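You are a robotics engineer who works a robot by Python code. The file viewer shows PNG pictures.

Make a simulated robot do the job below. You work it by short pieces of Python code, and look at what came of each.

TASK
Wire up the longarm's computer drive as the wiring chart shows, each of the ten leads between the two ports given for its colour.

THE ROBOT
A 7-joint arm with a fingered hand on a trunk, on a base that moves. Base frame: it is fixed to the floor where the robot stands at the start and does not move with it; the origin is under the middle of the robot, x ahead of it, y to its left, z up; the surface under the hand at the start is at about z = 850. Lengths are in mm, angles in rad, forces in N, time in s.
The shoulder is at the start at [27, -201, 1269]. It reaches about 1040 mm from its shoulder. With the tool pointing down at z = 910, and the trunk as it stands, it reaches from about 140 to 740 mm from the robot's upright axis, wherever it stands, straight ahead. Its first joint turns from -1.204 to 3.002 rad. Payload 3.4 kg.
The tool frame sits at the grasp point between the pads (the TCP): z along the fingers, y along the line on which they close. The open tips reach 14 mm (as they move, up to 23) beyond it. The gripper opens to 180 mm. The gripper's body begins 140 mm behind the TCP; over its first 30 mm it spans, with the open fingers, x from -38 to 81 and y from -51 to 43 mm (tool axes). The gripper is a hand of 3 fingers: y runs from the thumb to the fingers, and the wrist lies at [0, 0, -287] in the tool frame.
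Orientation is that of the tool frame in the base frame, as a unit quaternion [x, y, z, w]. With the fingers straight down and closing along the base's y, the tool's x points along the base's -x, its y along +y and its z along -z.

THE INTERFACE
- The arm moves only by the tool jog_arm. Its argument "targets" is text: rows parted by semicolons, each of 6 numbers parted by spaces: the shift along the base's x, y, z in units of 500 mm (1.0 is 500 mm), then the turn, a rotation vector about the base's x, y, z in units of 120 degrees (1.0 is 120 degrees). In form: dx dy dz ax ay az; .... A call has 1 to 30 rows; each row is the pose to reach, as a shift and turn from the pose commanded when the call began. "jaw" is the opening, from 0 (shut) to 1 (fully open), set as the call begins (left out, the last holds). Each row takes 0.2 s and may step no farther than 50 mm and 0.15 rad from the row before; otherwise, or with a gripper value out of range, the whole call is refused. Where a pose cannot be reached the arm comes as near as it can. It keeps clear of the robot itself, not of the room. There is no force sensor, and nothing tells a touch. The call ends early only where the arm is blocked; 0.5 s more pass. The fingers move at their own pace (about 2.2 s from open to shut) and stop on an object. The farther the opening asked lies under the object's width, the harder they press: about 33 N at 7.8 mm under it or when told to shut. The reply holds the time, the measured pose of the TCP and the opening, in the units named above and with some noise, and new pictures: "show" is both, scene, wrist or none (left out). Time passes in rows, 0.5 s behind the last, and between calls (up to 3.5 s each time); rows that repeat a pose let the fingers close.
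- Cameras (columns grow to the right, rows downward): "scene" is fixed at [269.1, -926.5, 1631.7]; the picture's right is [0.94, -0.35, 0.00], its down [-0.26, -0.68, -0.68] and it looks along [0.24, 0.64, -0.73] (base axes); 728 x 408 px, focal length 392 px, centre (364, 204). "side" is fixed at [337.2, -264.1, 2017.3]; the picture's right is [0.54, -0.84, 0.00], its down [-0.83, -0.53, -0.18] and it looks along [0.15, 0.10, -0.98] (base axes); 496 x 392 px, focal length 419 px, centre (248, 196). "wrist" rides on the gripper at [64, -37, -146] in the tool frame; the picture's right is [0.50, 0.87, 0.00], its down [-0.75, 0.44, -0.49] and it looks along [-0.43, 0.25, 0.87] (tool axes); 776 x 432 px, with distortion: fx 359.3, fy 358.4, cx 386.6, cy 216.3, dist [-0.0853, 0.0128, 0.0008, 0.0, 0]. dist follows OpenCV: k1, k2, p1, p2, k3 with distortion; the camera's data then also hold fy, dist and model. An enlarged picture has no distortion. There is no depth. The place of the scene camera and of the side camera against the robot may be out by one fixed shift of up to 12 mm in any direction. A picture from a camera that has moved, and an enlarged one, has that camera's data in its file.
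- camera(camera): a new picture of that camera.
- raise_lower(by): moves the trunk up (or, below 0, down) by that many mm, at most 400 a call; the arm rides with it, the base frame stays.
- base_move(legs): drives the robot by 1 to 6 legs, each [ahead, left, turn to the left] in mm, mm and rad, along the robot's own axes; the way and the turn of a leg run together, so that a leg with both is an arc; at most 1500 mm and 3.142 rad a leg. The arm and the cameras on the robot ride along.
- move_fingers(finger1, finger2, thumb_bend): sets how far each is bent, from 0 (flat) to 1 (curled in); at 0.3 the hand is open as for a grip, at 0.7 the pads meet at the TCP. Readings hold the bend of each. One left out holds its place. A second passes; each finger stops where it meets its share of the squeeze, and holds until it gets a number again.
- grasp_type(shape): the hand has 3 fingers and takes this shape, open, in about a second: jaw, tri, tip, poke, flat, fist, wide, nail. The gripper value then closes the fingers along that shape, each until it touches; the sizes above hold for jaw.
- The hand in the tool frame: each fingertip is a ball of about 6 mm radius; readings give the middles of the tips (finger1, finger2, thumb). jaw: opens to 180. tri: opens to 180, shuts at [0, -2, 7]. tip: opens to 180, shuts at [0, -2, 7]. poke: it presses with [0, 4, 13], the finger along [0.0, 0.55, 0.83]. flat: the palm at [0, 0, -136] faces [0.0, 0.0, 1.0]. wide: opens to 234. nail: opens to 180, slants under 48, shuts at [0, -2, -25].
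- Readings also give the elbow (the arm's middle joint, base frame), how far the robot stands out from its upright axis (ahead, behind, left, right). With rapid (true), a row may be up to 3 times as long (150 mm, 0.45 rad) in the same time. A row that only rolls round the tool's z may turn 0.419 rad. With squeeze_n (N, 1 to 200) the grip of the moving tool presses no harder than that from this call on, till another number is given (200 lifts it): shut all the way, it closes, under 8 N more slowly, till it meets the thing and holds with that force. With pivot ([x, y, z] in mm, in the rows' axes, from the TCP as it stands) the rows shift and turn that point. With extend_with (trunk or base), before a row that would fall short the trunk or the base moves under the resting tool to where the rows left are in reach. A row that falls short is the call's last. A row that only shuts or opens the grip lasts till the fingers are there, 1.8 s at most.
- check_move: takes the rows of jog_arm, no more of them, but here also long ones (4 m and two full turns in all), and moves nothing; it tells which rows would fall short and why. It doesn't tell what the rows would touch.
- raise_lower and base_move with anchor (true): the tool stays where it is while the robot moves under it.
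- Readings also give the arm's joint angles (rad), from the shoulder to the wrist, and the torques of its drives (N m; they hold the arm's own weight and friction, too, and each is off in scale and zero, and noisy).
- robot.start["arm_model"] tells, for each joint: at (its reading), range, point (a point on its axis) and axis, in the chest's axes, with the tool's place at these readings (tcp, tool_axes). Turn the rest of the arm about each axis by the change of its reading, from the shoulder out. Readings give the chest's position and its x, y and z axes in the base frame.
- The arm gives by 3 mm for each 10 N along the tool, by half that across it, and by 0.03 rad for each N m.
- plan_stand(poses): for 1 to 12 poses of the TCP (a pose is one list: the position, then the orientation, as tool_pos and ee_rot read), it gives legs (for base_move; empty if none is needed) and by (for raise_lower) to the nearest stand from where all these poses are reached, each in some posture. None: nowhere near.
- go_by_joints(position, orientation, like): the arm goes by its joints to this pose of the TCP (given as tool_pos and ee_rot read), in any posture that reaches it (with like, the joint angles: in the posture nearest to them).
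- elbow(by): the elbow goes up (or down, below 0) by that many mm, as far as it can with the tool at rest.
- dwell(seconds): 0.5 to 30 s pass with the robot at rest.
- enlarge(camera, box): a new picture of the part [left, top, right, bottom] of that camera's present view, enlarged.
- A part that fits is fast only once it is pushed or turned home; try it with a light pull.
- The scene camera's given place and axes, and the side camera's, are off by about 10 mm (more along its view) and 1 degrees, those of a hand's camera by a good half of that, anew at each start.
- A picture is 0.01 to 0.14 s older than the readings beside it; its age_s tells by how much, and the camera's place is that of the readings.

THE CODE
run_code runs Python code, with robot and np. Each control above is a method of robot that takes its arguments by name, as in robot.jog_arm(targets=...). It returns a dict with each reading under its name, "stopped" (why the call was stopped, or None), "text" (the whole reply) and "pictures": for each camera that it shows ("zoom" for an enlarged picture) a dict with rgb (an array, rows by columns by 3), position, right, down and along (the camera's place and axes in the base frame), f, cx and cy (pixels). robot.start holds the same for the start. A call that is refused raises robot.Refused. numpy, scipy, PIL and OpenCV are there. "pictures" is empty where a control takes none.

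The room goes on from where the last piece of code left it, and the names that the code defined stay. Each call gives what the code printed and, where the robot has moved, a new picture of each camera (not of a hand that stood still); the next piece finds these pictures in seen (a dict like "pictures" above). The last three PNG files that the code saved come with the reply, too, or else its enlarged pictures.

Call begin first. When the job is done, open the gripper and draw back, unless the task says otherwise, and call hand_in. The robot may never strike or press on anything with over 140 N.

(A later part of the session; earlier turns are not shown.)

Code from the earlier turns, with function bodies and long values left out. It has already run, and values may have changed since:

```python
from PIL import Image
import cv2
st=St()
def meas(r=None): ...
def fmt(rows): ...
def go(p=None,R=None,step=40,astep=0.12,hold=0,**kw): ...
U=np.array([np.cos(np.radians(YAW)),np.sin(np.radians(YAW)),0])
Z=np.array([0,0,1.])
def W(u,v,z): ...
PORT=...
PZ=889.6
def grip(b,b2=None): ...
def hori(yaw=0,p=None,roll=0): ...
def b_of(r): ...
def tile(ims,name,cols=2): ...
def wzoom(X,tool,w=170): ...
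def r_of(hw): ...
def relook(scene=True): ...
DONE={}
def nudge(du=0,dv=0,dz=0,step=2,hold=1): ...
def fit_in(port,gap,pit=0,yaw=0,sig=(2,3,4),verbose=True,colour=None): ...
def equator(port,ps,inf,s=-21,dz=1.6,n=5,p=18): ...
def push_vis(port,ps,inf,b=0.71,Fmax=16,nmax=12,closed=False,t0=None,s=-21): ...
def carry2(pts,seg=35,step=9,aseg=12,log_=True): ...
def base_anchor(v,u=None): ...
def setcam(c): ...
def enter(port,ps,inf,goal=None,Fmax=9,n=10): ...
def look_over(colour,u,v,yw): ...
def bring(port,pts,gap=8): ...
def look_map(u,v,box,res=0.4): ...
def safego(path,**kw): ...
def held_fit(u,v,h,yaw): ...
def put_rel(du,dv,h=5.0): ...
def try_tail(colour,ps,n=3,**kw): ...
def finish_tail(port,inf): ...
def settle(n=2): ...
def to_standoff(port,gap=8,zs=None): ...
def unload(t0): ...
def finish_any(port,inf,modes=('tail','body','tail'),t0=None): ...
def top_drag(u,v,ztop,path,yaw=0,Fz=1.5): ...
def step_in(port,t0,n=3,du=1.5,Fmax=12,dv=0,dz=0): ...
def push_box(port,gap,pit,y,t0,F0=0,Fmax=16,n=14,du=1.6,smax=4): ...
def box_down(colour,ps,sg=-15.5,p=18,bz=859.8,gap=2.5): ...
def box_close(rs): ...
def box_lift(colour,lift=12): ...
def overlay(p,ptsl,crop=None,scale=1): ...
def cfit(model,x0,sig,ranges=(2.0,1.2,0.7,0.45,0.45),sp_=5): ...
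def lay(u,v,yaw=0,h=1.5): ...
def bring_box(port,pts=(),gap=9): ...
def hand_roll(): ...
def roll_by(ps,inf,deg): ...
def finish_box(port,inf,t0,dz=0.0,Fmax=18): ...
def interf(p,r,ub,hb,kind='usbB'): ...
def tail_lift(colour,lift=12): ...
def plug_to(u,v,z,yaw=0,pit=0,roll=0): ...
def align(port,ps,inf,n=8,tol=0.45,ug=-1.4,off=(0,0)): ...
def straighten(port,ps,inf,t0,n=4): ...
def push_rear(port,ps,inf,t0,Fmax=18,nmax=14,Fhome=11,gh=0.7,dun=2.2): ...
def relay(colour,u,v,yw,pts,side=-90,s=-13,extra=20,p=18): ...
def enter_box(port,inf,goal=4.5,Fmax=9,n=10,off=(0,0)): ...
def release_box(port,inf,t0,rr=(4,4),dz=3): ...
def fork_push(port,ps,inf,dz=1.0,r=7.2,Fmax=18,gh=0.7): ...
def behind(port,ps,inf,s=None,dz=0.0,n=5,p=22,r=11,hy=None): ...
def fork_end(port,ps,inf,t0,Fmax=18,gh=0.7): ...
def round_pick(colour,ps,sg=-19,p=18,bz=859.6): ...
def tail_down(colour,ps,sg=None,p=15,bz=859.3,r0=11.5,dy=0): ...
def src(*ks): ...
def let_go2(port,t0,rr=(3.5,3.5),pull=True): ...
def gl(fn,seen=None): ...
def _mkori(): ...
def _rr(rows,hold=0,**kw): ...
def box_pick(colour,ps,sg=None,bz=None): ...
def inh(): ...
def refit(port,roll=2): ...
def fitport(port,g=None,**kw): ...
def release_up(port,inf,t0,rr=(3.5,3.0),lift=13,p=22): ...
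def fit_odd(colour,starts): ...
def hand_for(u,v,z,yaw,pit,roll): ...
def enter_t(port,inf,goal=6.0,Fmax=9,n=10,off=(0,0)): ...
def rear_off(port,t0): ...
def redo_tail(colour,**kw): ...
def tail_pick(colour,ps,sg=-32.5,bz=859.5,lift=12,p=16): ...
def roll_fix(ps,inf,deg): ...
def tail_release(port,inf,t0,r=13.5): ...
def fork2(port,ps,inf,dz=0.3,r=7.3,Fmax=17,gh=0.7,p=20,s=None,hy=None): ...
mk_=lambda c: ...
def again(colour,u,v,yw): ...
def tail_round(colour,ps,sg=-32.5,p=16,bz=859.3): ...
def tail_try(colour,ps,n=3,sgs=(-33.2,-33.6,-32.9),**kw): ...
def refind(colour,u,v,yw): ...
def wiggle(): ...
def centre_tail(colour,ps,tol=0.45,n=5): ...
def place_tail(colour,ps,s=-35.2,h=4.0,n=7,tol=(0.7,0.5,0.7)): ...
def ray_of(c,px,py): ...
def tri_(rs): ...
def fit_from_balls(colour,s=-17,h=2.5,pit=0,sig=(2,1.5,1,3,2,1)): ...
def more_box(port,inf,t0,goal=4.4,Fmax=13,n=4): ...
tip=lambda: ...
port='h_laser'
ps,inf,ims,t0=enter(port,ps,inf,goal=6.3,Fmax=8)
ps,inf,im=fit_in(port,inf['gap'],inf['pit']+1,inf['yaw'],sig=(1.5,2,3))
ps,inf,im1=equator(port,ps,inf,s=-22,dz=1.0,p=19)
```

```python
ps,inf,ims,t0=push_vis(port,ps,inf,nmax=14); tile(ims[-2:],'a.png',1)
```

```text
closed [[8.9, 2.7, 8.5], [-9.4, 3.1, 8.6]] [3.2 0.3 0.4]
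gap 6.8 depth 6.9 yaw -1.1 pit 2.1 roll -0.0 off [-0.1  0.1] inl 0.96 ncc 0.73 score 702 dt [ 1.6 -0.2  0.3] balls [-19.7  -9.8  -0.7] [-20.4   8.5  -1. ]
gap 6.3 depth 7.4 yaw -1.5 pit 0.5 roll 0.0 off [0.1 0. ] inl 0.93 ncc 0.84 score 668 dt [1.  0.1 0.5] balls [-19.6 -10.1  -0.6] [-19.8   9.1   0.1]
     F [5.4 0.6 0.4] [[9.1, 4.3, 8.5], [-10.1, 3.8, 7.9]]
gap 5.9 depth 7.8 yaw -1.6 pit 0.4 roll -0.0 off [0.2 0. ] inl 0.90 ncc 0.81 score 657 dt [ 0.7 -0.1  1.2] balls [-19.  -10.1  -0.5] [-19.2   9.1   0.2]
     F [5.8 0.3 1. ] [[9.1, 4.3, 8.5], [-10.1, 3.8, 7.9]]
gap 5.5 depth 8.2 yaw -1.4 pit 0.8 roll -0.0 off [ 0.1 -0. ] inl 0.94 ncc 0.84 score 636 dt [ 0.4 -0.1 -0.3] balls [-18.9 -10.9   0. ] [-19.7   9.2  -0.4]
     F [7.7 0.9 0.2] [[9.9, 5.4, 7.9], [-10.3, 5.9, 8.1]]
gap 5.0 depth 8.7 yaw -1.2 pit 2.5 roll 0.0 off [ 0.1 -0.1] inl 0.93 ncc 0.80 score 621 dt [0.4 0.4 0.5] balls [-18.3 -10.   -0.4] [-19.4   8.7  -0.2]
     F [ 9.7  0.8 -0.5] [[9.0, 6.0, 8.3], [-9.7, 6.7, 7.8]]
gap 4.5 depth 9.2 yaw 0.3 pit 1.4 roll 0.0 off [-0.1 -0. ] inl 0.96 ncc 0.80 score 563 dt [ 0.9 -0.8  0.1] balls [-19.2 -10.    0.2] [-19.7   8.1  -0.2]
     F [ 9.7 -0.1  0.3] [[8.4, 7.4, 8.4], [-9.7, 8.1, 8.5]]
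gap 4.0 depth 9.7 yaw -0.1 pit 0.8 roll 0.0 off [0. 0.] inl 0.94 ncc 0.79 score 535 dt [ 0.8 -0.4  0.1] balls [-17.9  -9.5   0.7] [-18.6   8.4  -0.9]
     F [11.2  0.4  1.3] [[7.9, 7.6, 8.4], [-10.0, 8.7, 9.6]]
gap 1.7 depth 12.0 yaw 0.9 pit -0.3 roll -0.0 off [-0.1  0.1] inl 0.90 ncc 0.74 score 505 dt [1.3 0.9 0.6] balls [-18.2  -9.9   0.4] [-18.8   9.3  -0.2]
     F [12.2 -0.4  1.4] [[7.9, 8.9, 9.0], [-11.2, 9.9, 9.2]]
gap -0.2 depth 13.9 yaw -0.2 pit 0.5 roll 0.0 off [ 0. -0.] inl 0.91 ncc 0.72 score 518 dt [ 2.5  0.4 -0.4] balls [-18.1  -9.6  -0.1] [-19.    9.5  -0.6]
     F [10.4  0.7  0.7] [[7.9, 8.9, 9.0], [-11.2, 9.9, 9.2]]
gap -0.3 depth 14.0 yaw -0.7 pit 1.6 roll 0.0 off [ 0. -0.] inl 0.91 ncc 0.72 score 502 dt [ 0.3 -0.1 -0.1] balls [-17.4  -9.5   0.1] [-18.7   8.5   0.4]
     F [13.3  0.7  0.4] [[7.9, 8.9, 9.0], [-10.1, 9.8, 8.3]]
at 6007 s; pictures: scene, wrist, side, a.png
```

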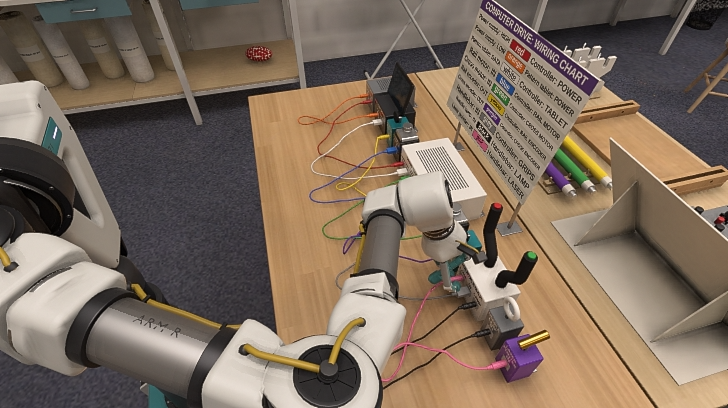

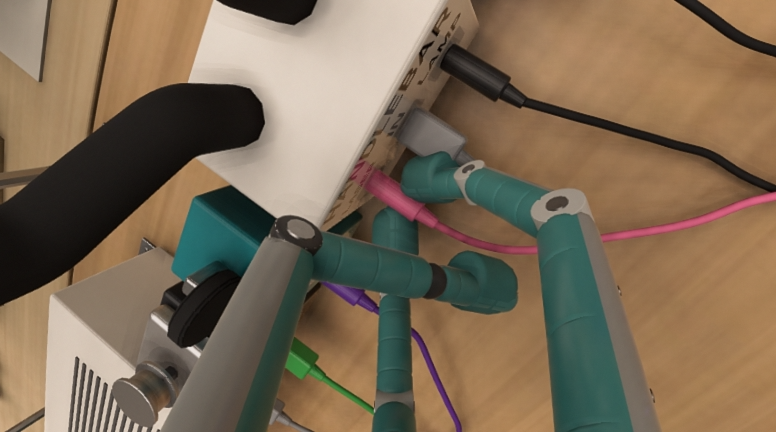

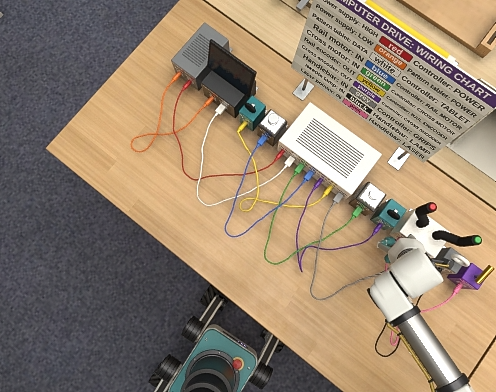

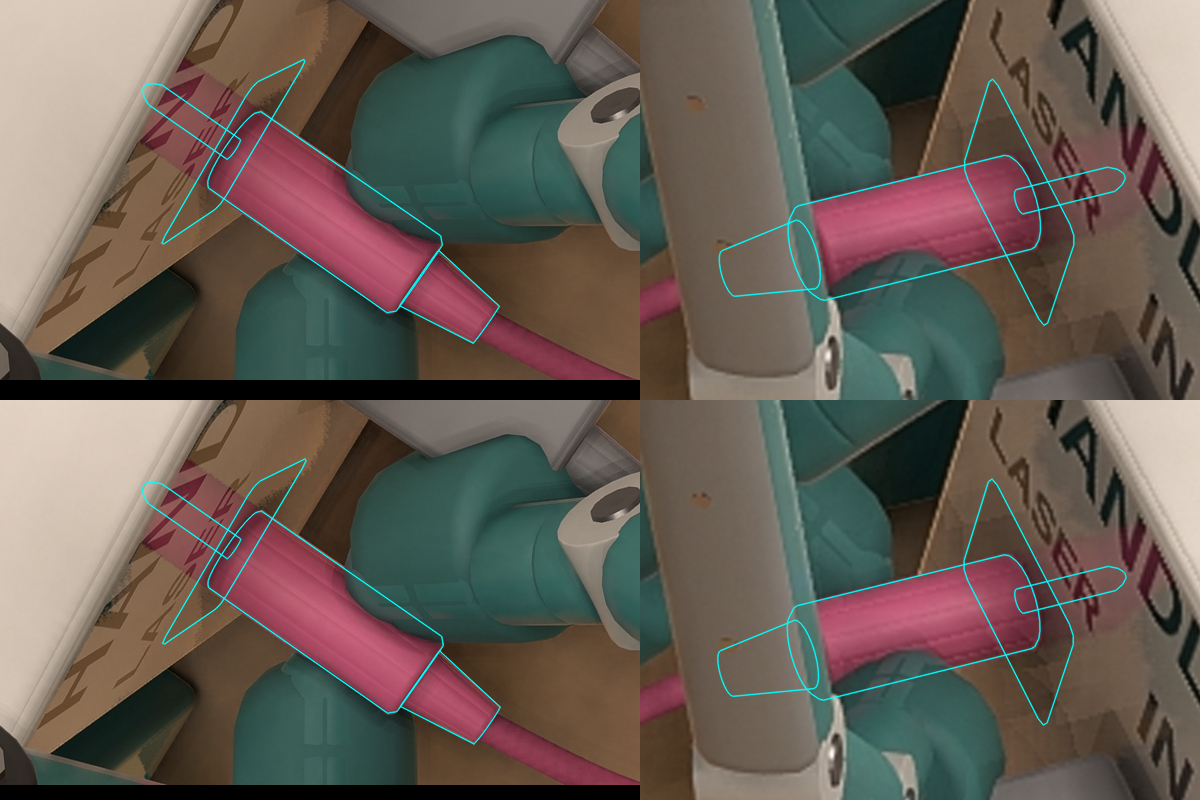

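```python
ps,inf,im=let_go2(port,t0,rr=(-0.5,3.5)); DONE[port]='pink'; tile([im,wzoom(W(-15,-588,PZ),meas(),240)],'a.png',1); print(len(DONE))
```

```text
pull [-3.  -0.5  2.5]
gap -0.0 depth 13.7 yaw -0.1 pit -0.0 roll 0.0 off [0.1 0. ] inl 0.94 ncc 0.92 score 646 dt [-0.1 -0.3 -0.1] balls [-42.9 -13.1  25.6] [-43.4  13.6  25.2]
20
at 6017 s; pictures: scene, wrist, side, a.png
```

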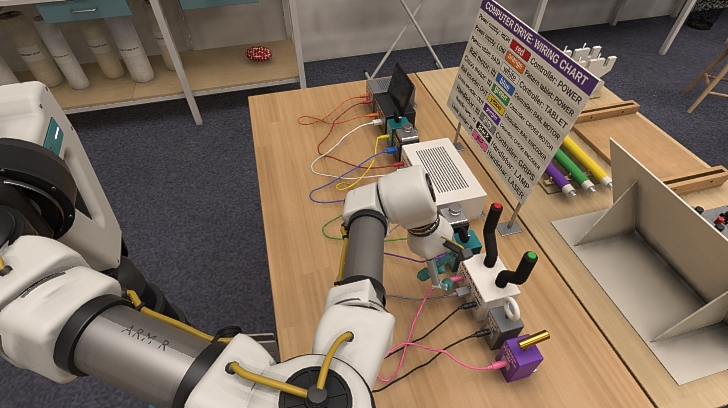

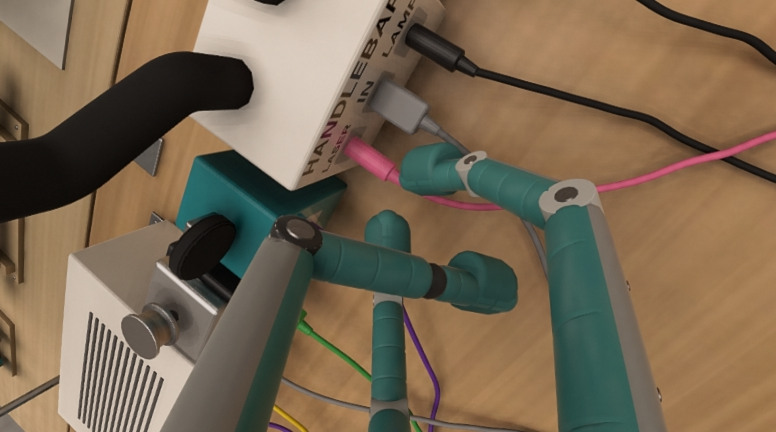

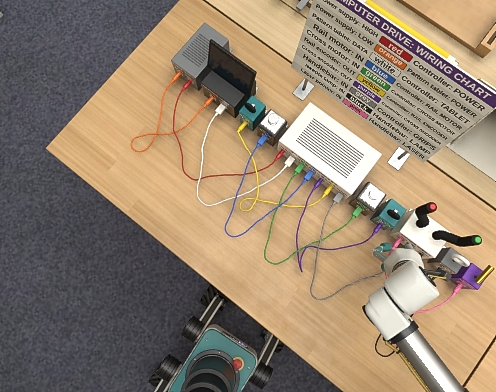

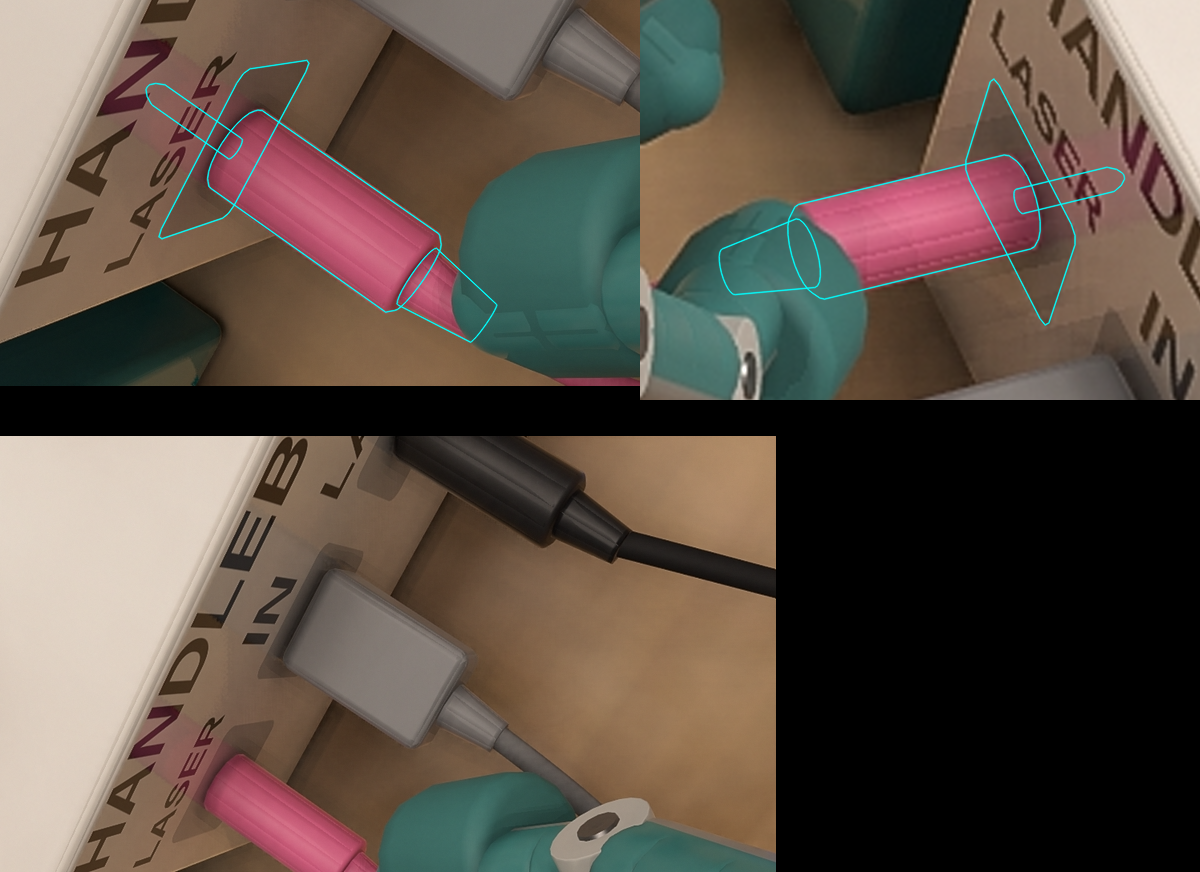

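```python
go(st.p+Z*15-U*5,step=8); grip(b_of(30))
import inspect
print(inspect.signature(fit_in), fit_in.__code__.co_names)
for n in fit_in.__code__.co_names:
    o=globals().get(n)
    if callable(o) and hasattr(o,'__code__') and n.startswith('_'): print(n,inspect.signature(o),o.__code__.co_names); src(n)
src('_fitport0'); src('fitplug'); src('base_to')
```

```text
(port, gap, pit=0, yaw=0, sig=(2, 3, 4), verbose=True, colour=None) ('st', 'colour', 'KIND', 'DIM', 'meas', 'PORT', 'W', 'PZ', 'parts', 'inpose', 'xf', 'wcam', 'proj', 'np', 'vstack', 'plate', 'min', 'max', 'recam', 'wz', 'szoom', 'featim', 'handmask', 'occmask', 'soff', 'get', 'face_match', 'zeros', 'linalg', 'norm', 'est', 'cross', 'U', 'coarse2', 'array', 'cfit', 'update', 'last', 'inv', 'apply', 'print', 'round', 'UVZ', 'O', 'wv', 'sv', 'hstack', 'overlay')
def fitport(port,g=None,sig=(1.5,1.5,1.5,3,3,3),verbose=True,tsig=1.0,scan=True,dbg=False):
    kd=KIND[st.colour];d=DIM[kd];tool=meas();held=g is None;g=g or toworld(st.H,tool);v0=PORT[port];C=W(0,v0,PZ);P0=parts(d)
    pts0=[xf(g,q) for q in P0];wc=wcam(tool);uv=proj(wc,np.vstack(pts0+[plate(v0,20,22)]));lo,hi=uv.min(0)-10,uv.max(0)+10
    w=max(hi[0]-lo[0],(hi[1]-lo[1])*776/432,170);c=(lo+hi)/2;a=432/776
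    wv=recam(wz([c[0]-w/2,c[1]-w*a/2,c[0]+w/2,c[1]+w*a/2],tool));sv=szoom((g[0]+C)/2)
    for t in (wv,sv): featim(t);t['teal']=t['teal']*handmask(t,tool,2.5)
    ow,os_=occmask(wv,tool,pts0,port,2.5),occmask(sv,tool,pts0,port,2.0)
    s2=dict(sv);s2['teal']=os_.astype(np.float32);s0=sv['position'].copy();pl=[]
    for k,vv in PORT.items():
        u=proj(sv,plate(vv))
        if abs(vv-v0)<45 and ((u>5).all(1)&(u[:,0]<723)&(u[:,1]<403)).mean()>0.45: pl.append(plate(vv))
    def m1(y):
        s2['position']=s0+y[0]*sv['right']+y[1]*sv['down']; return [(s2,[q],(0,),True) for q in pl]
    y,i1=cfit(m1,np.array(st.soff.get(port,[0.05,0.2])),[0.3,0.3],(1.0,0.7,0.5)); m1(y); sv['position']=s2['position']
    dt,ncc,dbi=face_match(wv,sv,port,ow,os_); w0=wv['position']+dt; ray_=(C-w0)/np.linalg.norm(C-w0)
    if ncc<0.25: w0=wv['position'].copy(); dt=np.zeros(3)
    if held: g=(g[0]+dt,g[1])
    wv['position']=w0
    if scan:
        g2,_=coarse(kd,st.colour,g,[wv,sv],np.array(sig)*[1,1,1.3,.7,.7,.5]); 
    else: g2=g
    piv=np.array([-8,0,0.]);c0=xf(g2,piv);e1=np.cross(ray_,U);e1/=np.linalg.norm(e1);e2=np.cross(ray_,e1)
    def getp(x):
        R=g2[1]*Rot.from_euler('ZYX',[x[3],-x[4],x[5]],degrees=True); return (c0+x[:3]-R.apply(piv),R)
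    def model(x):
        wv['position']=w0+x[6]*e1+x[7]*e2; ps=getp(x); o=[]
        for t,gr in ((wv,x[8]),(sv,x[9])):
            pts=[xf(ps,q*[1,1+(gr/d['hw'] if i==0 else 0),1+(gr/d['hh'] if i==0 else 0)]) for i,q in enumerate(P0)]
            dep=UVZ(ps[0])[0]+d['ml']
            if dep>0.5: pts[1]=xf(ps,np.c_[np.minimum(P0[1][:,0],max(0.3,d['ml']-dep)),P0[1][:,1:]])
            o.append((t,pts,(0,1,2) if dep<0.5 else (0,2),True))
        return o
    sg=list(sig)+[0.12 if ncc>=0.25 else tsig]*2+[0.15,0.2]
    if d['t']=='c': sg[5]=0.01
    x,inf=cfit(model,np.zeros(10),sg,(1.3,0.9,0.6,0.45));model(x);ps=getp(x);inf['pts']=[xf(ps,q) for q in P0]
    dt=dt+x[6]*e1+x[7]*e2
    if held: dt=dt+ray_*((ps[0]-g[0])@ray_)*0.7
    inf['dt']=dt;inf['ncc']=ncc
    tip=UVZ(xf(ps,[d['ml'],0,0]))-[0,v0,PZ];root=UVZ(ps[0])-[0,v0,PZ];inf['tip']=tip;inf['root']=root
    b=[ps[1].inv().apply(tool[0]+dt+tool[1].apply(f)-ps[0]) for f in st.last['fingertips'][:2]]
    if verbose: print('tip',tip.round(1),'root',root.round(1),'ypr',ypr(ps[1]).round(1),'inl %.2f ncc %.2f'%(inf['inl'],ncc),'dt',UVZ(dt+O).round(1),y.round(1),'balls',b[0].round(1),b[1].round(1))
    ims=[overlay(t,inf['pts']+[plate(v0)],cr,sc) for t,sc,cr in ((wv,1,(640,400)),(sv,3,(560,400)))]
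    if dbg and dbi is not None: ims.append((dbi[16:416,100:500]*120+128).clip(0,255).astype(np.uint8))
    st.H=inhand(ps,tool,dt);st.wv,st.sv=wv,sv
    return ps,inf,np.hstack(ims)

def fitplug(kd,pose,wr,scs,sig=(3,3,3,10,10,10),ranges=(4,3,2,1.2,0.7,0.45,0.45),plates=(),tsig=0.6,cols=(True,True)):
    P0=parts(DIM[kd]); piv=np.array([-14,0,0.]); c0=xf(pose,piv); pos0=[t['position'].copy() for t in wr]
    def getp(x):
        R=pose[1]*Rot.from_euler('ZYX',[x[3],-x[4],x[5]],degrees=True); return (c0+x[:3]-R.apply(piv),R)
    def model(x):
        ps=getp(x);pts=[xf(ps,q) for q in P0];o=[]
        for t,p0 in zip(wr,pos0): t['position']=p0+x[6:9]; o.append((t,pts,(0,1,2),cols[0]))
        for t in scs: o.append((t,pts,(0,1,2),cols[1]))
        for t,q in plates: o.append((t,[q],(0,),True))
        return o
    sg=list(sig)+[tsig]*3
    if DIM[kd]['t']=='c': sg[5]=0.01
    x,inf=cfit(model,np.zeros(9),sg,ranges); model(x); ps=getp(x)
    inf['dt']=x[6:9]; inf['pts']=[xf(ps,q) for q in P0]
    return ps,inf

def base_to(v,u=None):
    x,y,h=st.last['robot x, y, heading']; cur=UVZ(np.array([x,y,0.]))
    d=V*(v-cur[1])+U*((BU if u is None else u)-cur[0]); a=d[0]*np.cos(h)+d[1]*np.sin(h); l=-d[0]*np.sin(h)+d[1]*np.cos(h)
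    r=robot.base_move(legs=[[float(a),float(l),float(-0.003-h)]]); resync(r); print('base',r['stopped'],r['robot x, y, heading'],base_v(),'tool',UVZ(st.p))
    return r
at 6018 s; pictures: scene, wrist, side
```

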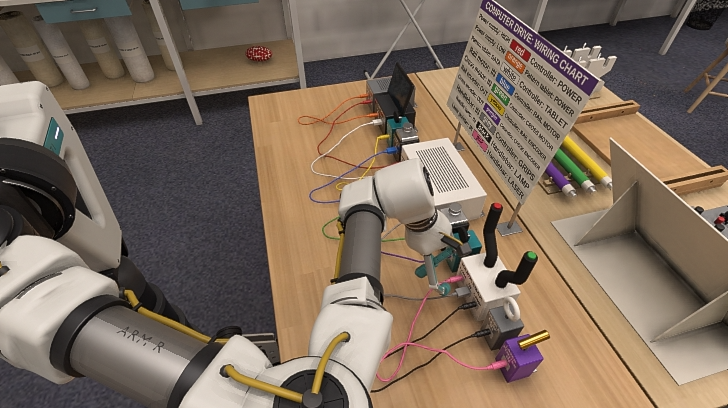

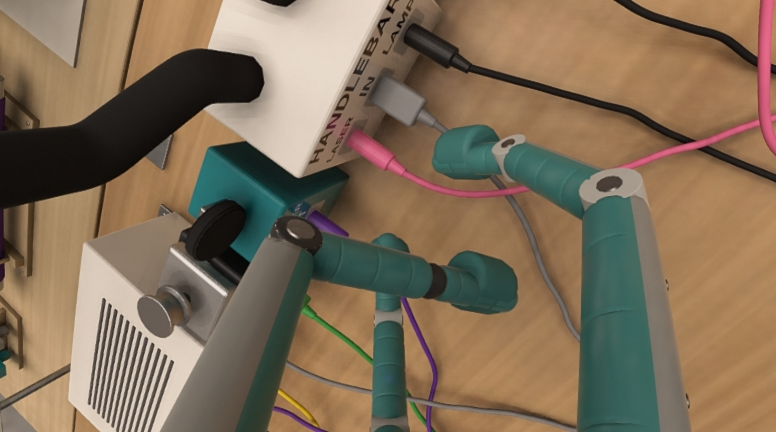

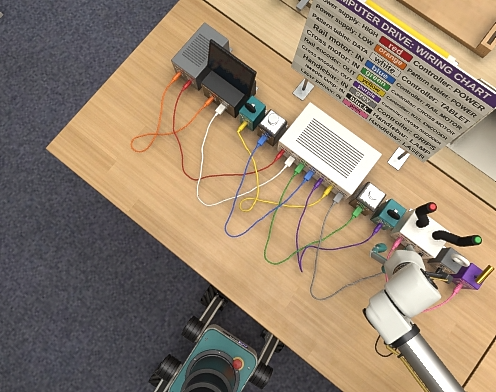

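```python
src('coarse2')
GAP={}; SEAM={}
def check(port,cam=None):
    v0=PORT[port]; setcam(cam or ('side' if v0<-640 else 'scene'))
    safego([(W(-38,v0+12,948),hori(0,19))],step=20,hold=1)
    col=DONE[port]
    try:
        ps,inf,im=fit_in(port,0.3,0,0,sig=(1.0,1.5,1.5),colour=col,verbose=False); GAP[port]=(round(inf['gap'],1),round(inf['yaw'],1),round(inf['pit'],1),round(inf['inl'],2),round(inf['ncc'],2))
    except Exception as e:
        print(port,e); im=np.zeros((400,1200,3),np.uint8); GAP[port]=None
    z=wzoom(W(-6,v0,PZ+4),meas(),100)['rgb']; z=cv2.resize(z,(712,400))
    SEAM[port]=np.hstack([im,z]); print(port,col,GAP[port])
def show(ps_,name): Image.fromarray(np.vstack([SEAM[p] for p in ps_])).resize((1530,320*len(ps_))).save(name)
go(W(-45,-555,950),hori(0,20),step=10)
for p_ in ('h_laser','h_in','h_lamp','lamp','laser'): check(p_)
show(('h_laser','h_in','h_lamp'),'a.png'); show(('lamp','laser'),'b.png')
```

```text
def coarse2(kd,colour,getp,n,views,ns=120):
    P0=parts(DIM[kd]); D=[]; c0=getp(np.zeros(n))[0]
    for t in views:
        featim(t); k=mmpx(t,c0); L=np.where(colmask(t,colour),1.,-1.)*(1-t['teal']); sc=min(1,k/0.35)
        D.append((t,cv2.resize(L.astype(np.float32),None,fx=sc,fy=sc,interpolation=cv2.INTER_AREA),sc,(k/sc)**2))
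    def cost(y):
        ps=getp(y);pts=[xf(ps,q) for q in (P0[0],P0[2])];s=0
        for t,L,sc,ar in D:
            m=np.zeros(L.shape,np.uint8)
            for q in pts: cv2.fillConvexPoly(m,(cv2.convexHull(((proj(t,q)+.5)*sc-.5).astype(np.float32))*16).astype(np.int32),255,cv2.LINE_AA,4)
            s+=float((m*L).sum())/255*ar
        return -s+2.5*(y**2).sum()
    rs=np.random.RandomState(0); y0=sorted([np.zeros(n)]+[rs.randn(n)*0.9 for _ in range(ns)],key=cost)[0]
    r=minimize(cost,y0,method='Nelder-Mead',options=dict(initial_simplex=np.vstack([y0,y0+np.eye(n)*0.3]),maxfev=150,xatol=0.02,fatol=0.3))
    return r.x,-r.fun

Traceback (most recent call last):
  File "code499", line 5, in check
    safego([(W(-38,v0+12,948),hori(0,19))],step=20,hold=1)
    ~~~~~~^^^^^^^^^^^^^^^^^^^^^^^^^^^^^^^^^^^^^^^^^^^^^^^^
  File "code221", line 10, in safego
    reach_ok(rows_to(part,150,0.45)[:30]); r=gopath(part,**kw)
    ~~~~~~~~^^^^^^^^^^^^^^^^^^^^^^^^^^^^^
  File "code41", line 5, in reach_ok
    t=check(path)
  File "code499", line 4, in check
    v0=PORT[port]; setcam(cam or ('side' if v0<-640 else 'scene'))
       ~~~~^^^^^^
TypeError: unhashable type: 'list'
at 6019 s; pictures: scene, wrist, side
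```

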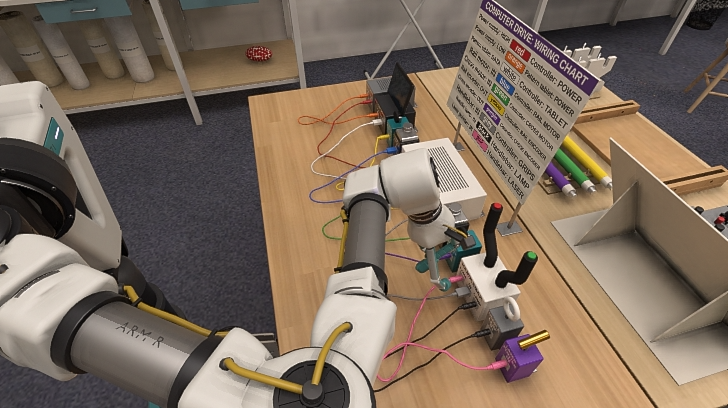

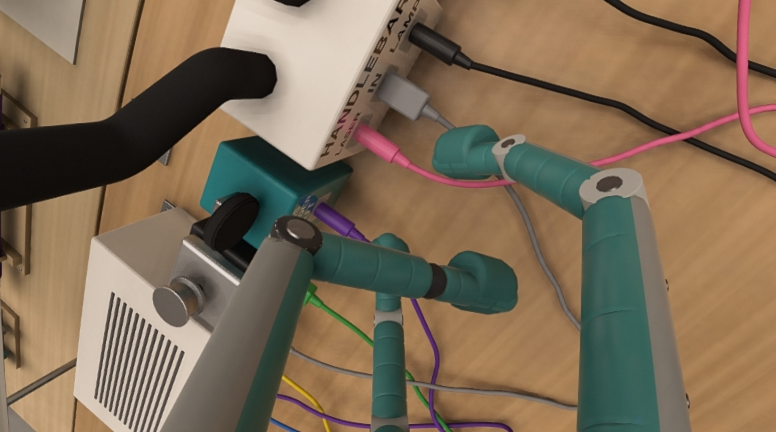

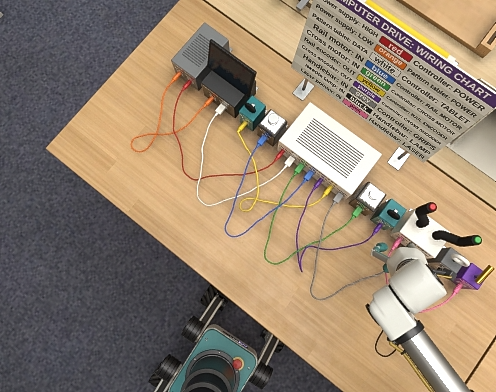

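```python
import linecache,re,types
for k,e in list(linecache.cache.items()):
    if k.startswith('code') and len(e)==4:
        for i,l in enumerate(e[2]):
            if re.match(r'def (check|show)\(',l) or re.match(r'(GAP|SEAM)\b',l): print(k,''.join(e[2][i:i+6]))
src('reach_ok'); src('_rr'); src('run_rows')
def users(nm):
    o=[]
    def has(c): return nm in c.co_names or any(has(x) for x in c.co_consts if isinstance(x,types.CodeType))
    for k,f in list(globals().items()):
        if isinstance(f,types.FunctionType) and f.__code__.co_filename.startswith('code') and has(f.__code__): o.append(k)
    return o
for nm in ('check','show','GAP','SEAM','tip','npt','ok','ray_of','tri_','centre_tail','more_box'): print(nm,users(nm))
```

```text
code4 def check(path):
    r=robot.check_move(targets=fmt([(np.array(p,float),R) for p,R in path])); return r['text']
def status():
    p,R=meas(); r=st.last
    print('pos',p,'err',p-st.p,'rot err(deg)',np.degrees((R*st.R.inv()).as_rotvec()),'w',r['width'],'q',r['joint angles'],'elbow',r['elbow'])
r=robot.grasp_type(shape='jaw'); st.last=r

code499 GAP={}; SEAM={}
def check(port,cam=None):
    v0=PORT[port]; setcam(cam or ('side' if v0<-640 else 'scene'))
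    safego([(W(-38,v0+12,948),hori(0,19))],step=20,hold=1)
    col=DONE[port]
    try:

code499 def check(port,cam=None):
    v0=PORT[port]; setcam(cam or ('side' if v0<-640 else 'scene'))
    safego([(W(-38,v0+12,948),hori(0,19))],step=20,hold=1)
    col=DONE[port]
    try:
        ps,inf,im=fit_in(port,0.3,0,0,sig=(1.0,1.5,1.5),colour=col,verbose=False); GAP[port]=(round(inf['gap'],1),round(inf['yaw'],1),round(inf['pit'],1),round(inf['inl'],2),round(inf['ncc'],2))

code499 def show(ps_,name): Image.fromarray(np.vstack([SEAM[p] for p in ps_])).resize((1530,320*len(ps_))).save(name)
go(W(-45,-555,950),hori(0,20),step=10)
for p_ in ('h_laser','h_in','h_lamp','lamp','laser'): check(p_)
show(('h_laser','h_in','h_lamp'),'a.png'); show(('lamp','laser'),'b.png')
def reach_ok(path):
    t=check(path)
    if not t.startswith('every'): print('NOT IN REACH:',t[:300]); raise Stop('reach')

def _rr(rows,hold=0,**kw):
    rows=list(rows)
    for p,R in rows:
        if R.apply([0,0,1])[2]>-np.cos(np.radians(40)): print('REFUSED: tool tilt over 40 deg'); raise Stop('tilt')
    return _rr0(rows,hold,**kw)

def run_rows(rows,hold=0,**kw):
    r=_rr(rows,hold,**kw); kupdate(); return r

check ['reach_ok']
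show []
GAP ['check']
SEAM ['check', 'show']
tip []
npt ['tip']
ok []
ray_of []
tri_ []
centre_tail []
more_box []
at 6019 s; pictures: none, as the robot has not moved
```

```python
def check(path):
    r=robot.check_move(targets=fmt([(np.array(p,float),R) for p,R in path])); return r['text']
assert not users('gap_check') and not users('gap_show')
def gap_check(port,cam=None):
    v0=PORT[port]; setcam(cam or ('side' if v0<-640 else 'scene'))
    safego([(W(-38,v0+12,948),hori(0,19))],step=20,hold=1)
    col=DONE[port]; c2=globals()['coarse2']
    if col in ('black','grey','white'): globals()['coarse2']=lambda kd,colour,getp,n,views,ns=120:(np.zeros(n),999.)
    try:
        ps,inf,im=fit_in(port,0.3,0,0,sig=(1.0,1.5,1.5),colour=col,verbose=False); GAP[port]=tuple(round(float(inf[k]),2) for k in ('gap','yaw','pit','inl','ncc'))
    except Exception as e:
        print(port,e); im=np.zeros((400,1200,3),np.uint8); GAP[port]=None
    finally: globals()['coarse2']=c2
    z=wzoom(W(-6,v0,PZ+4),meas(),100)['rgb']; z=cv2.resize(z,(712,400))
    SEAM[port]=np.hstack([im,z]); print(port,col,GAP[port])
def gap_show(ps_,name): Image.fromarray(np.vstack([SEAM[p] for p in ps_])).resize((1530,320*len(ps_))).save(name)
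for p_ in ('h_laser','h_in','h_lamp','lamp','laser'): gap_check(p_)
gap_show(('h_laser','h_in','h_lamp'),'a.png'); gap_show(('lamp','laser'),'b.png')
```

```text
h_laser pink (-0.03, -0.18, -0.06, 0.91, 0.94)
h_in grey (0.2, 0.55, -0.05, 0.88, 0.94)
h_lamp black (0.16, 0.26, 0.56, 0.83, 0.87)
lamp black (-0.34, -0.26, 0.7, 0.81, 0.59)
laser pink (-0.06, -0.17, 0.62, 0.91, 0.73)
at 6024 s; pictures: scene, wrist, side, a.png, b.png
```

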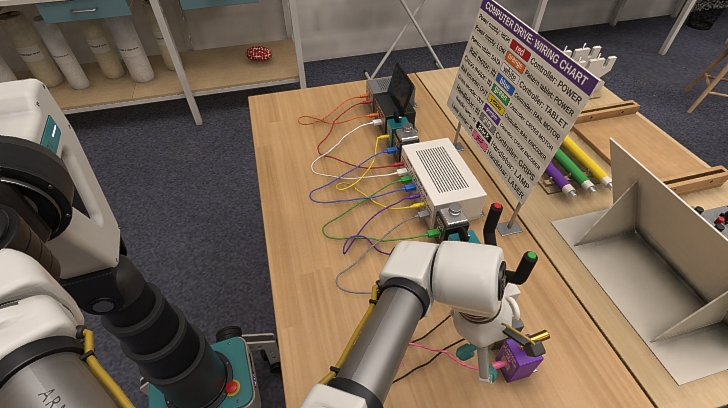

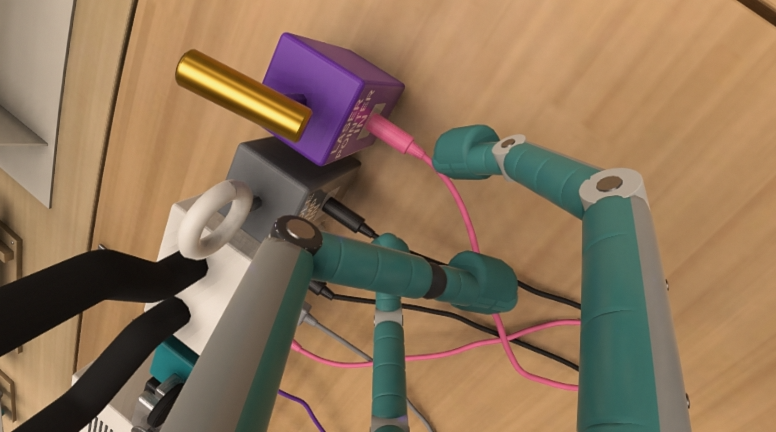

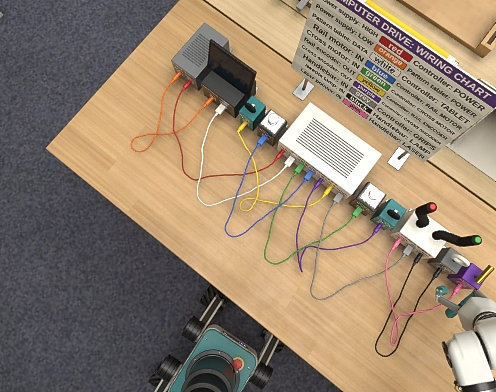

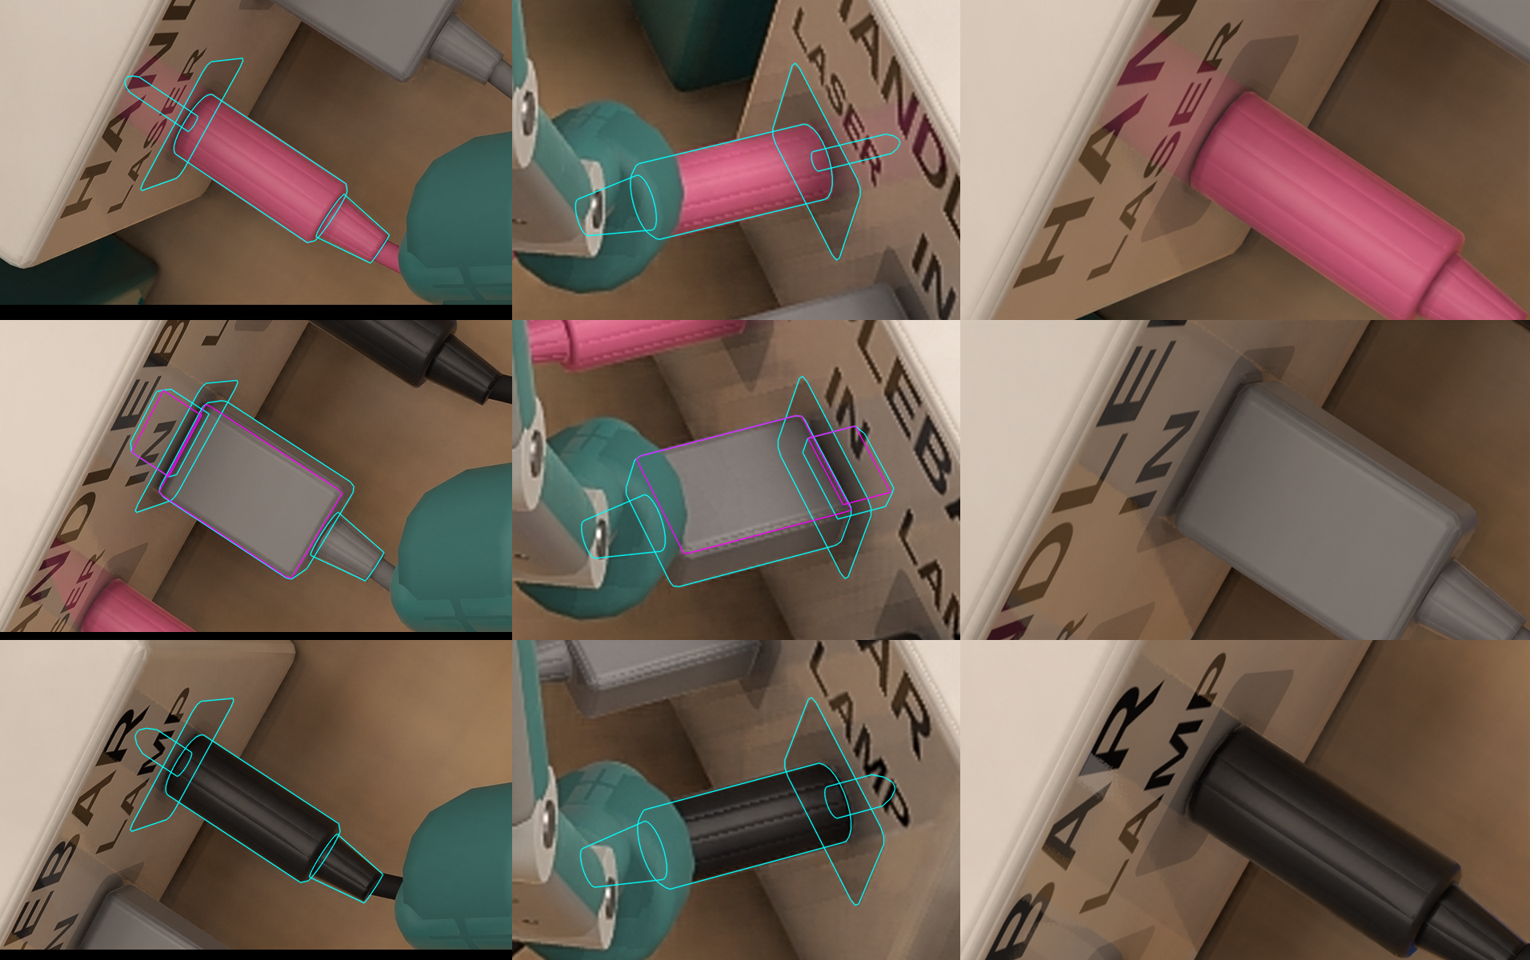

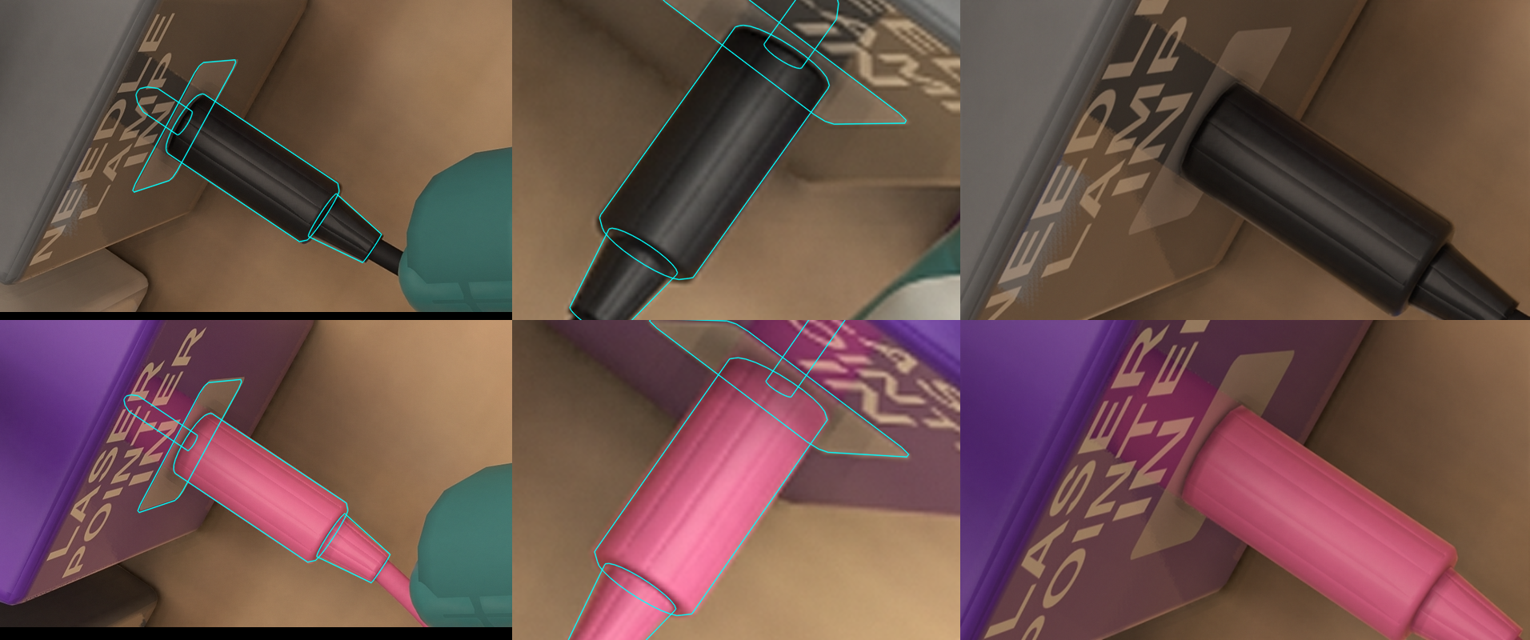

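```python
safego([(W(-60,-735,965),hori(0,19)),(W(-60,-490,965),hori(0,19))],step=25); base_anchor(-290,-705)
for p_ in ('crossenc','crossmot','c_grips','c_railenc'): gap_check(p_)
go(W(-60,-300,965),step=15); base_anchor(-100,-705)
for p_ in ('c_crossenc','c_railmot','c_crossmot','c_tablet','c_power'): gap_check(p_)
gap_show(('crossenc','crossmot','c_grips'),'a.png'); gap_show(('c_railenc','c_crossenc','c_railmot'),'b.png'); gap_show(('c_crossmot','c_tablet','c_power'),'c.png')
```

```text
base None (array([-701.72, -292.73]), -0.008) tool [ -59. -489.  968.] [219.9, -725.9, 1280.7]
crossenc purple (0.02, 0.15, 0.3, 0.91, 0.87)
crossmot green (0.65, -0.66, -0.48, 0.88, 0.87)
c_grips grey (0.54, 1.4, 1.0, 0.92, 0.63)
c_railenc yellow (0.24, -0.15, 0.13, 0.89, 0.8)
base None (array([-703.08, -102.82]), -0.003) tool [ -61. -307.  963.] [231.5, -537.3, 1273.9]
c_crossenc purple (0.21, 0.57, -0.03, 0.89, 0.71)
c_railmot blue (0.73, -0.55, -0.47, 0.88, 0.8)
c_crossmot green (0.62, 0.43, -0.06, 0.85, 0.76)
c_tablet white (0.39, -0.56, 1.68, 0.88, 0.68)
c_power red (0.06, 0.21, -0.91, 0.85, 0.89)
at 6046 s; pictures: scene, wrist, side, a.png, b.png, c.png
```

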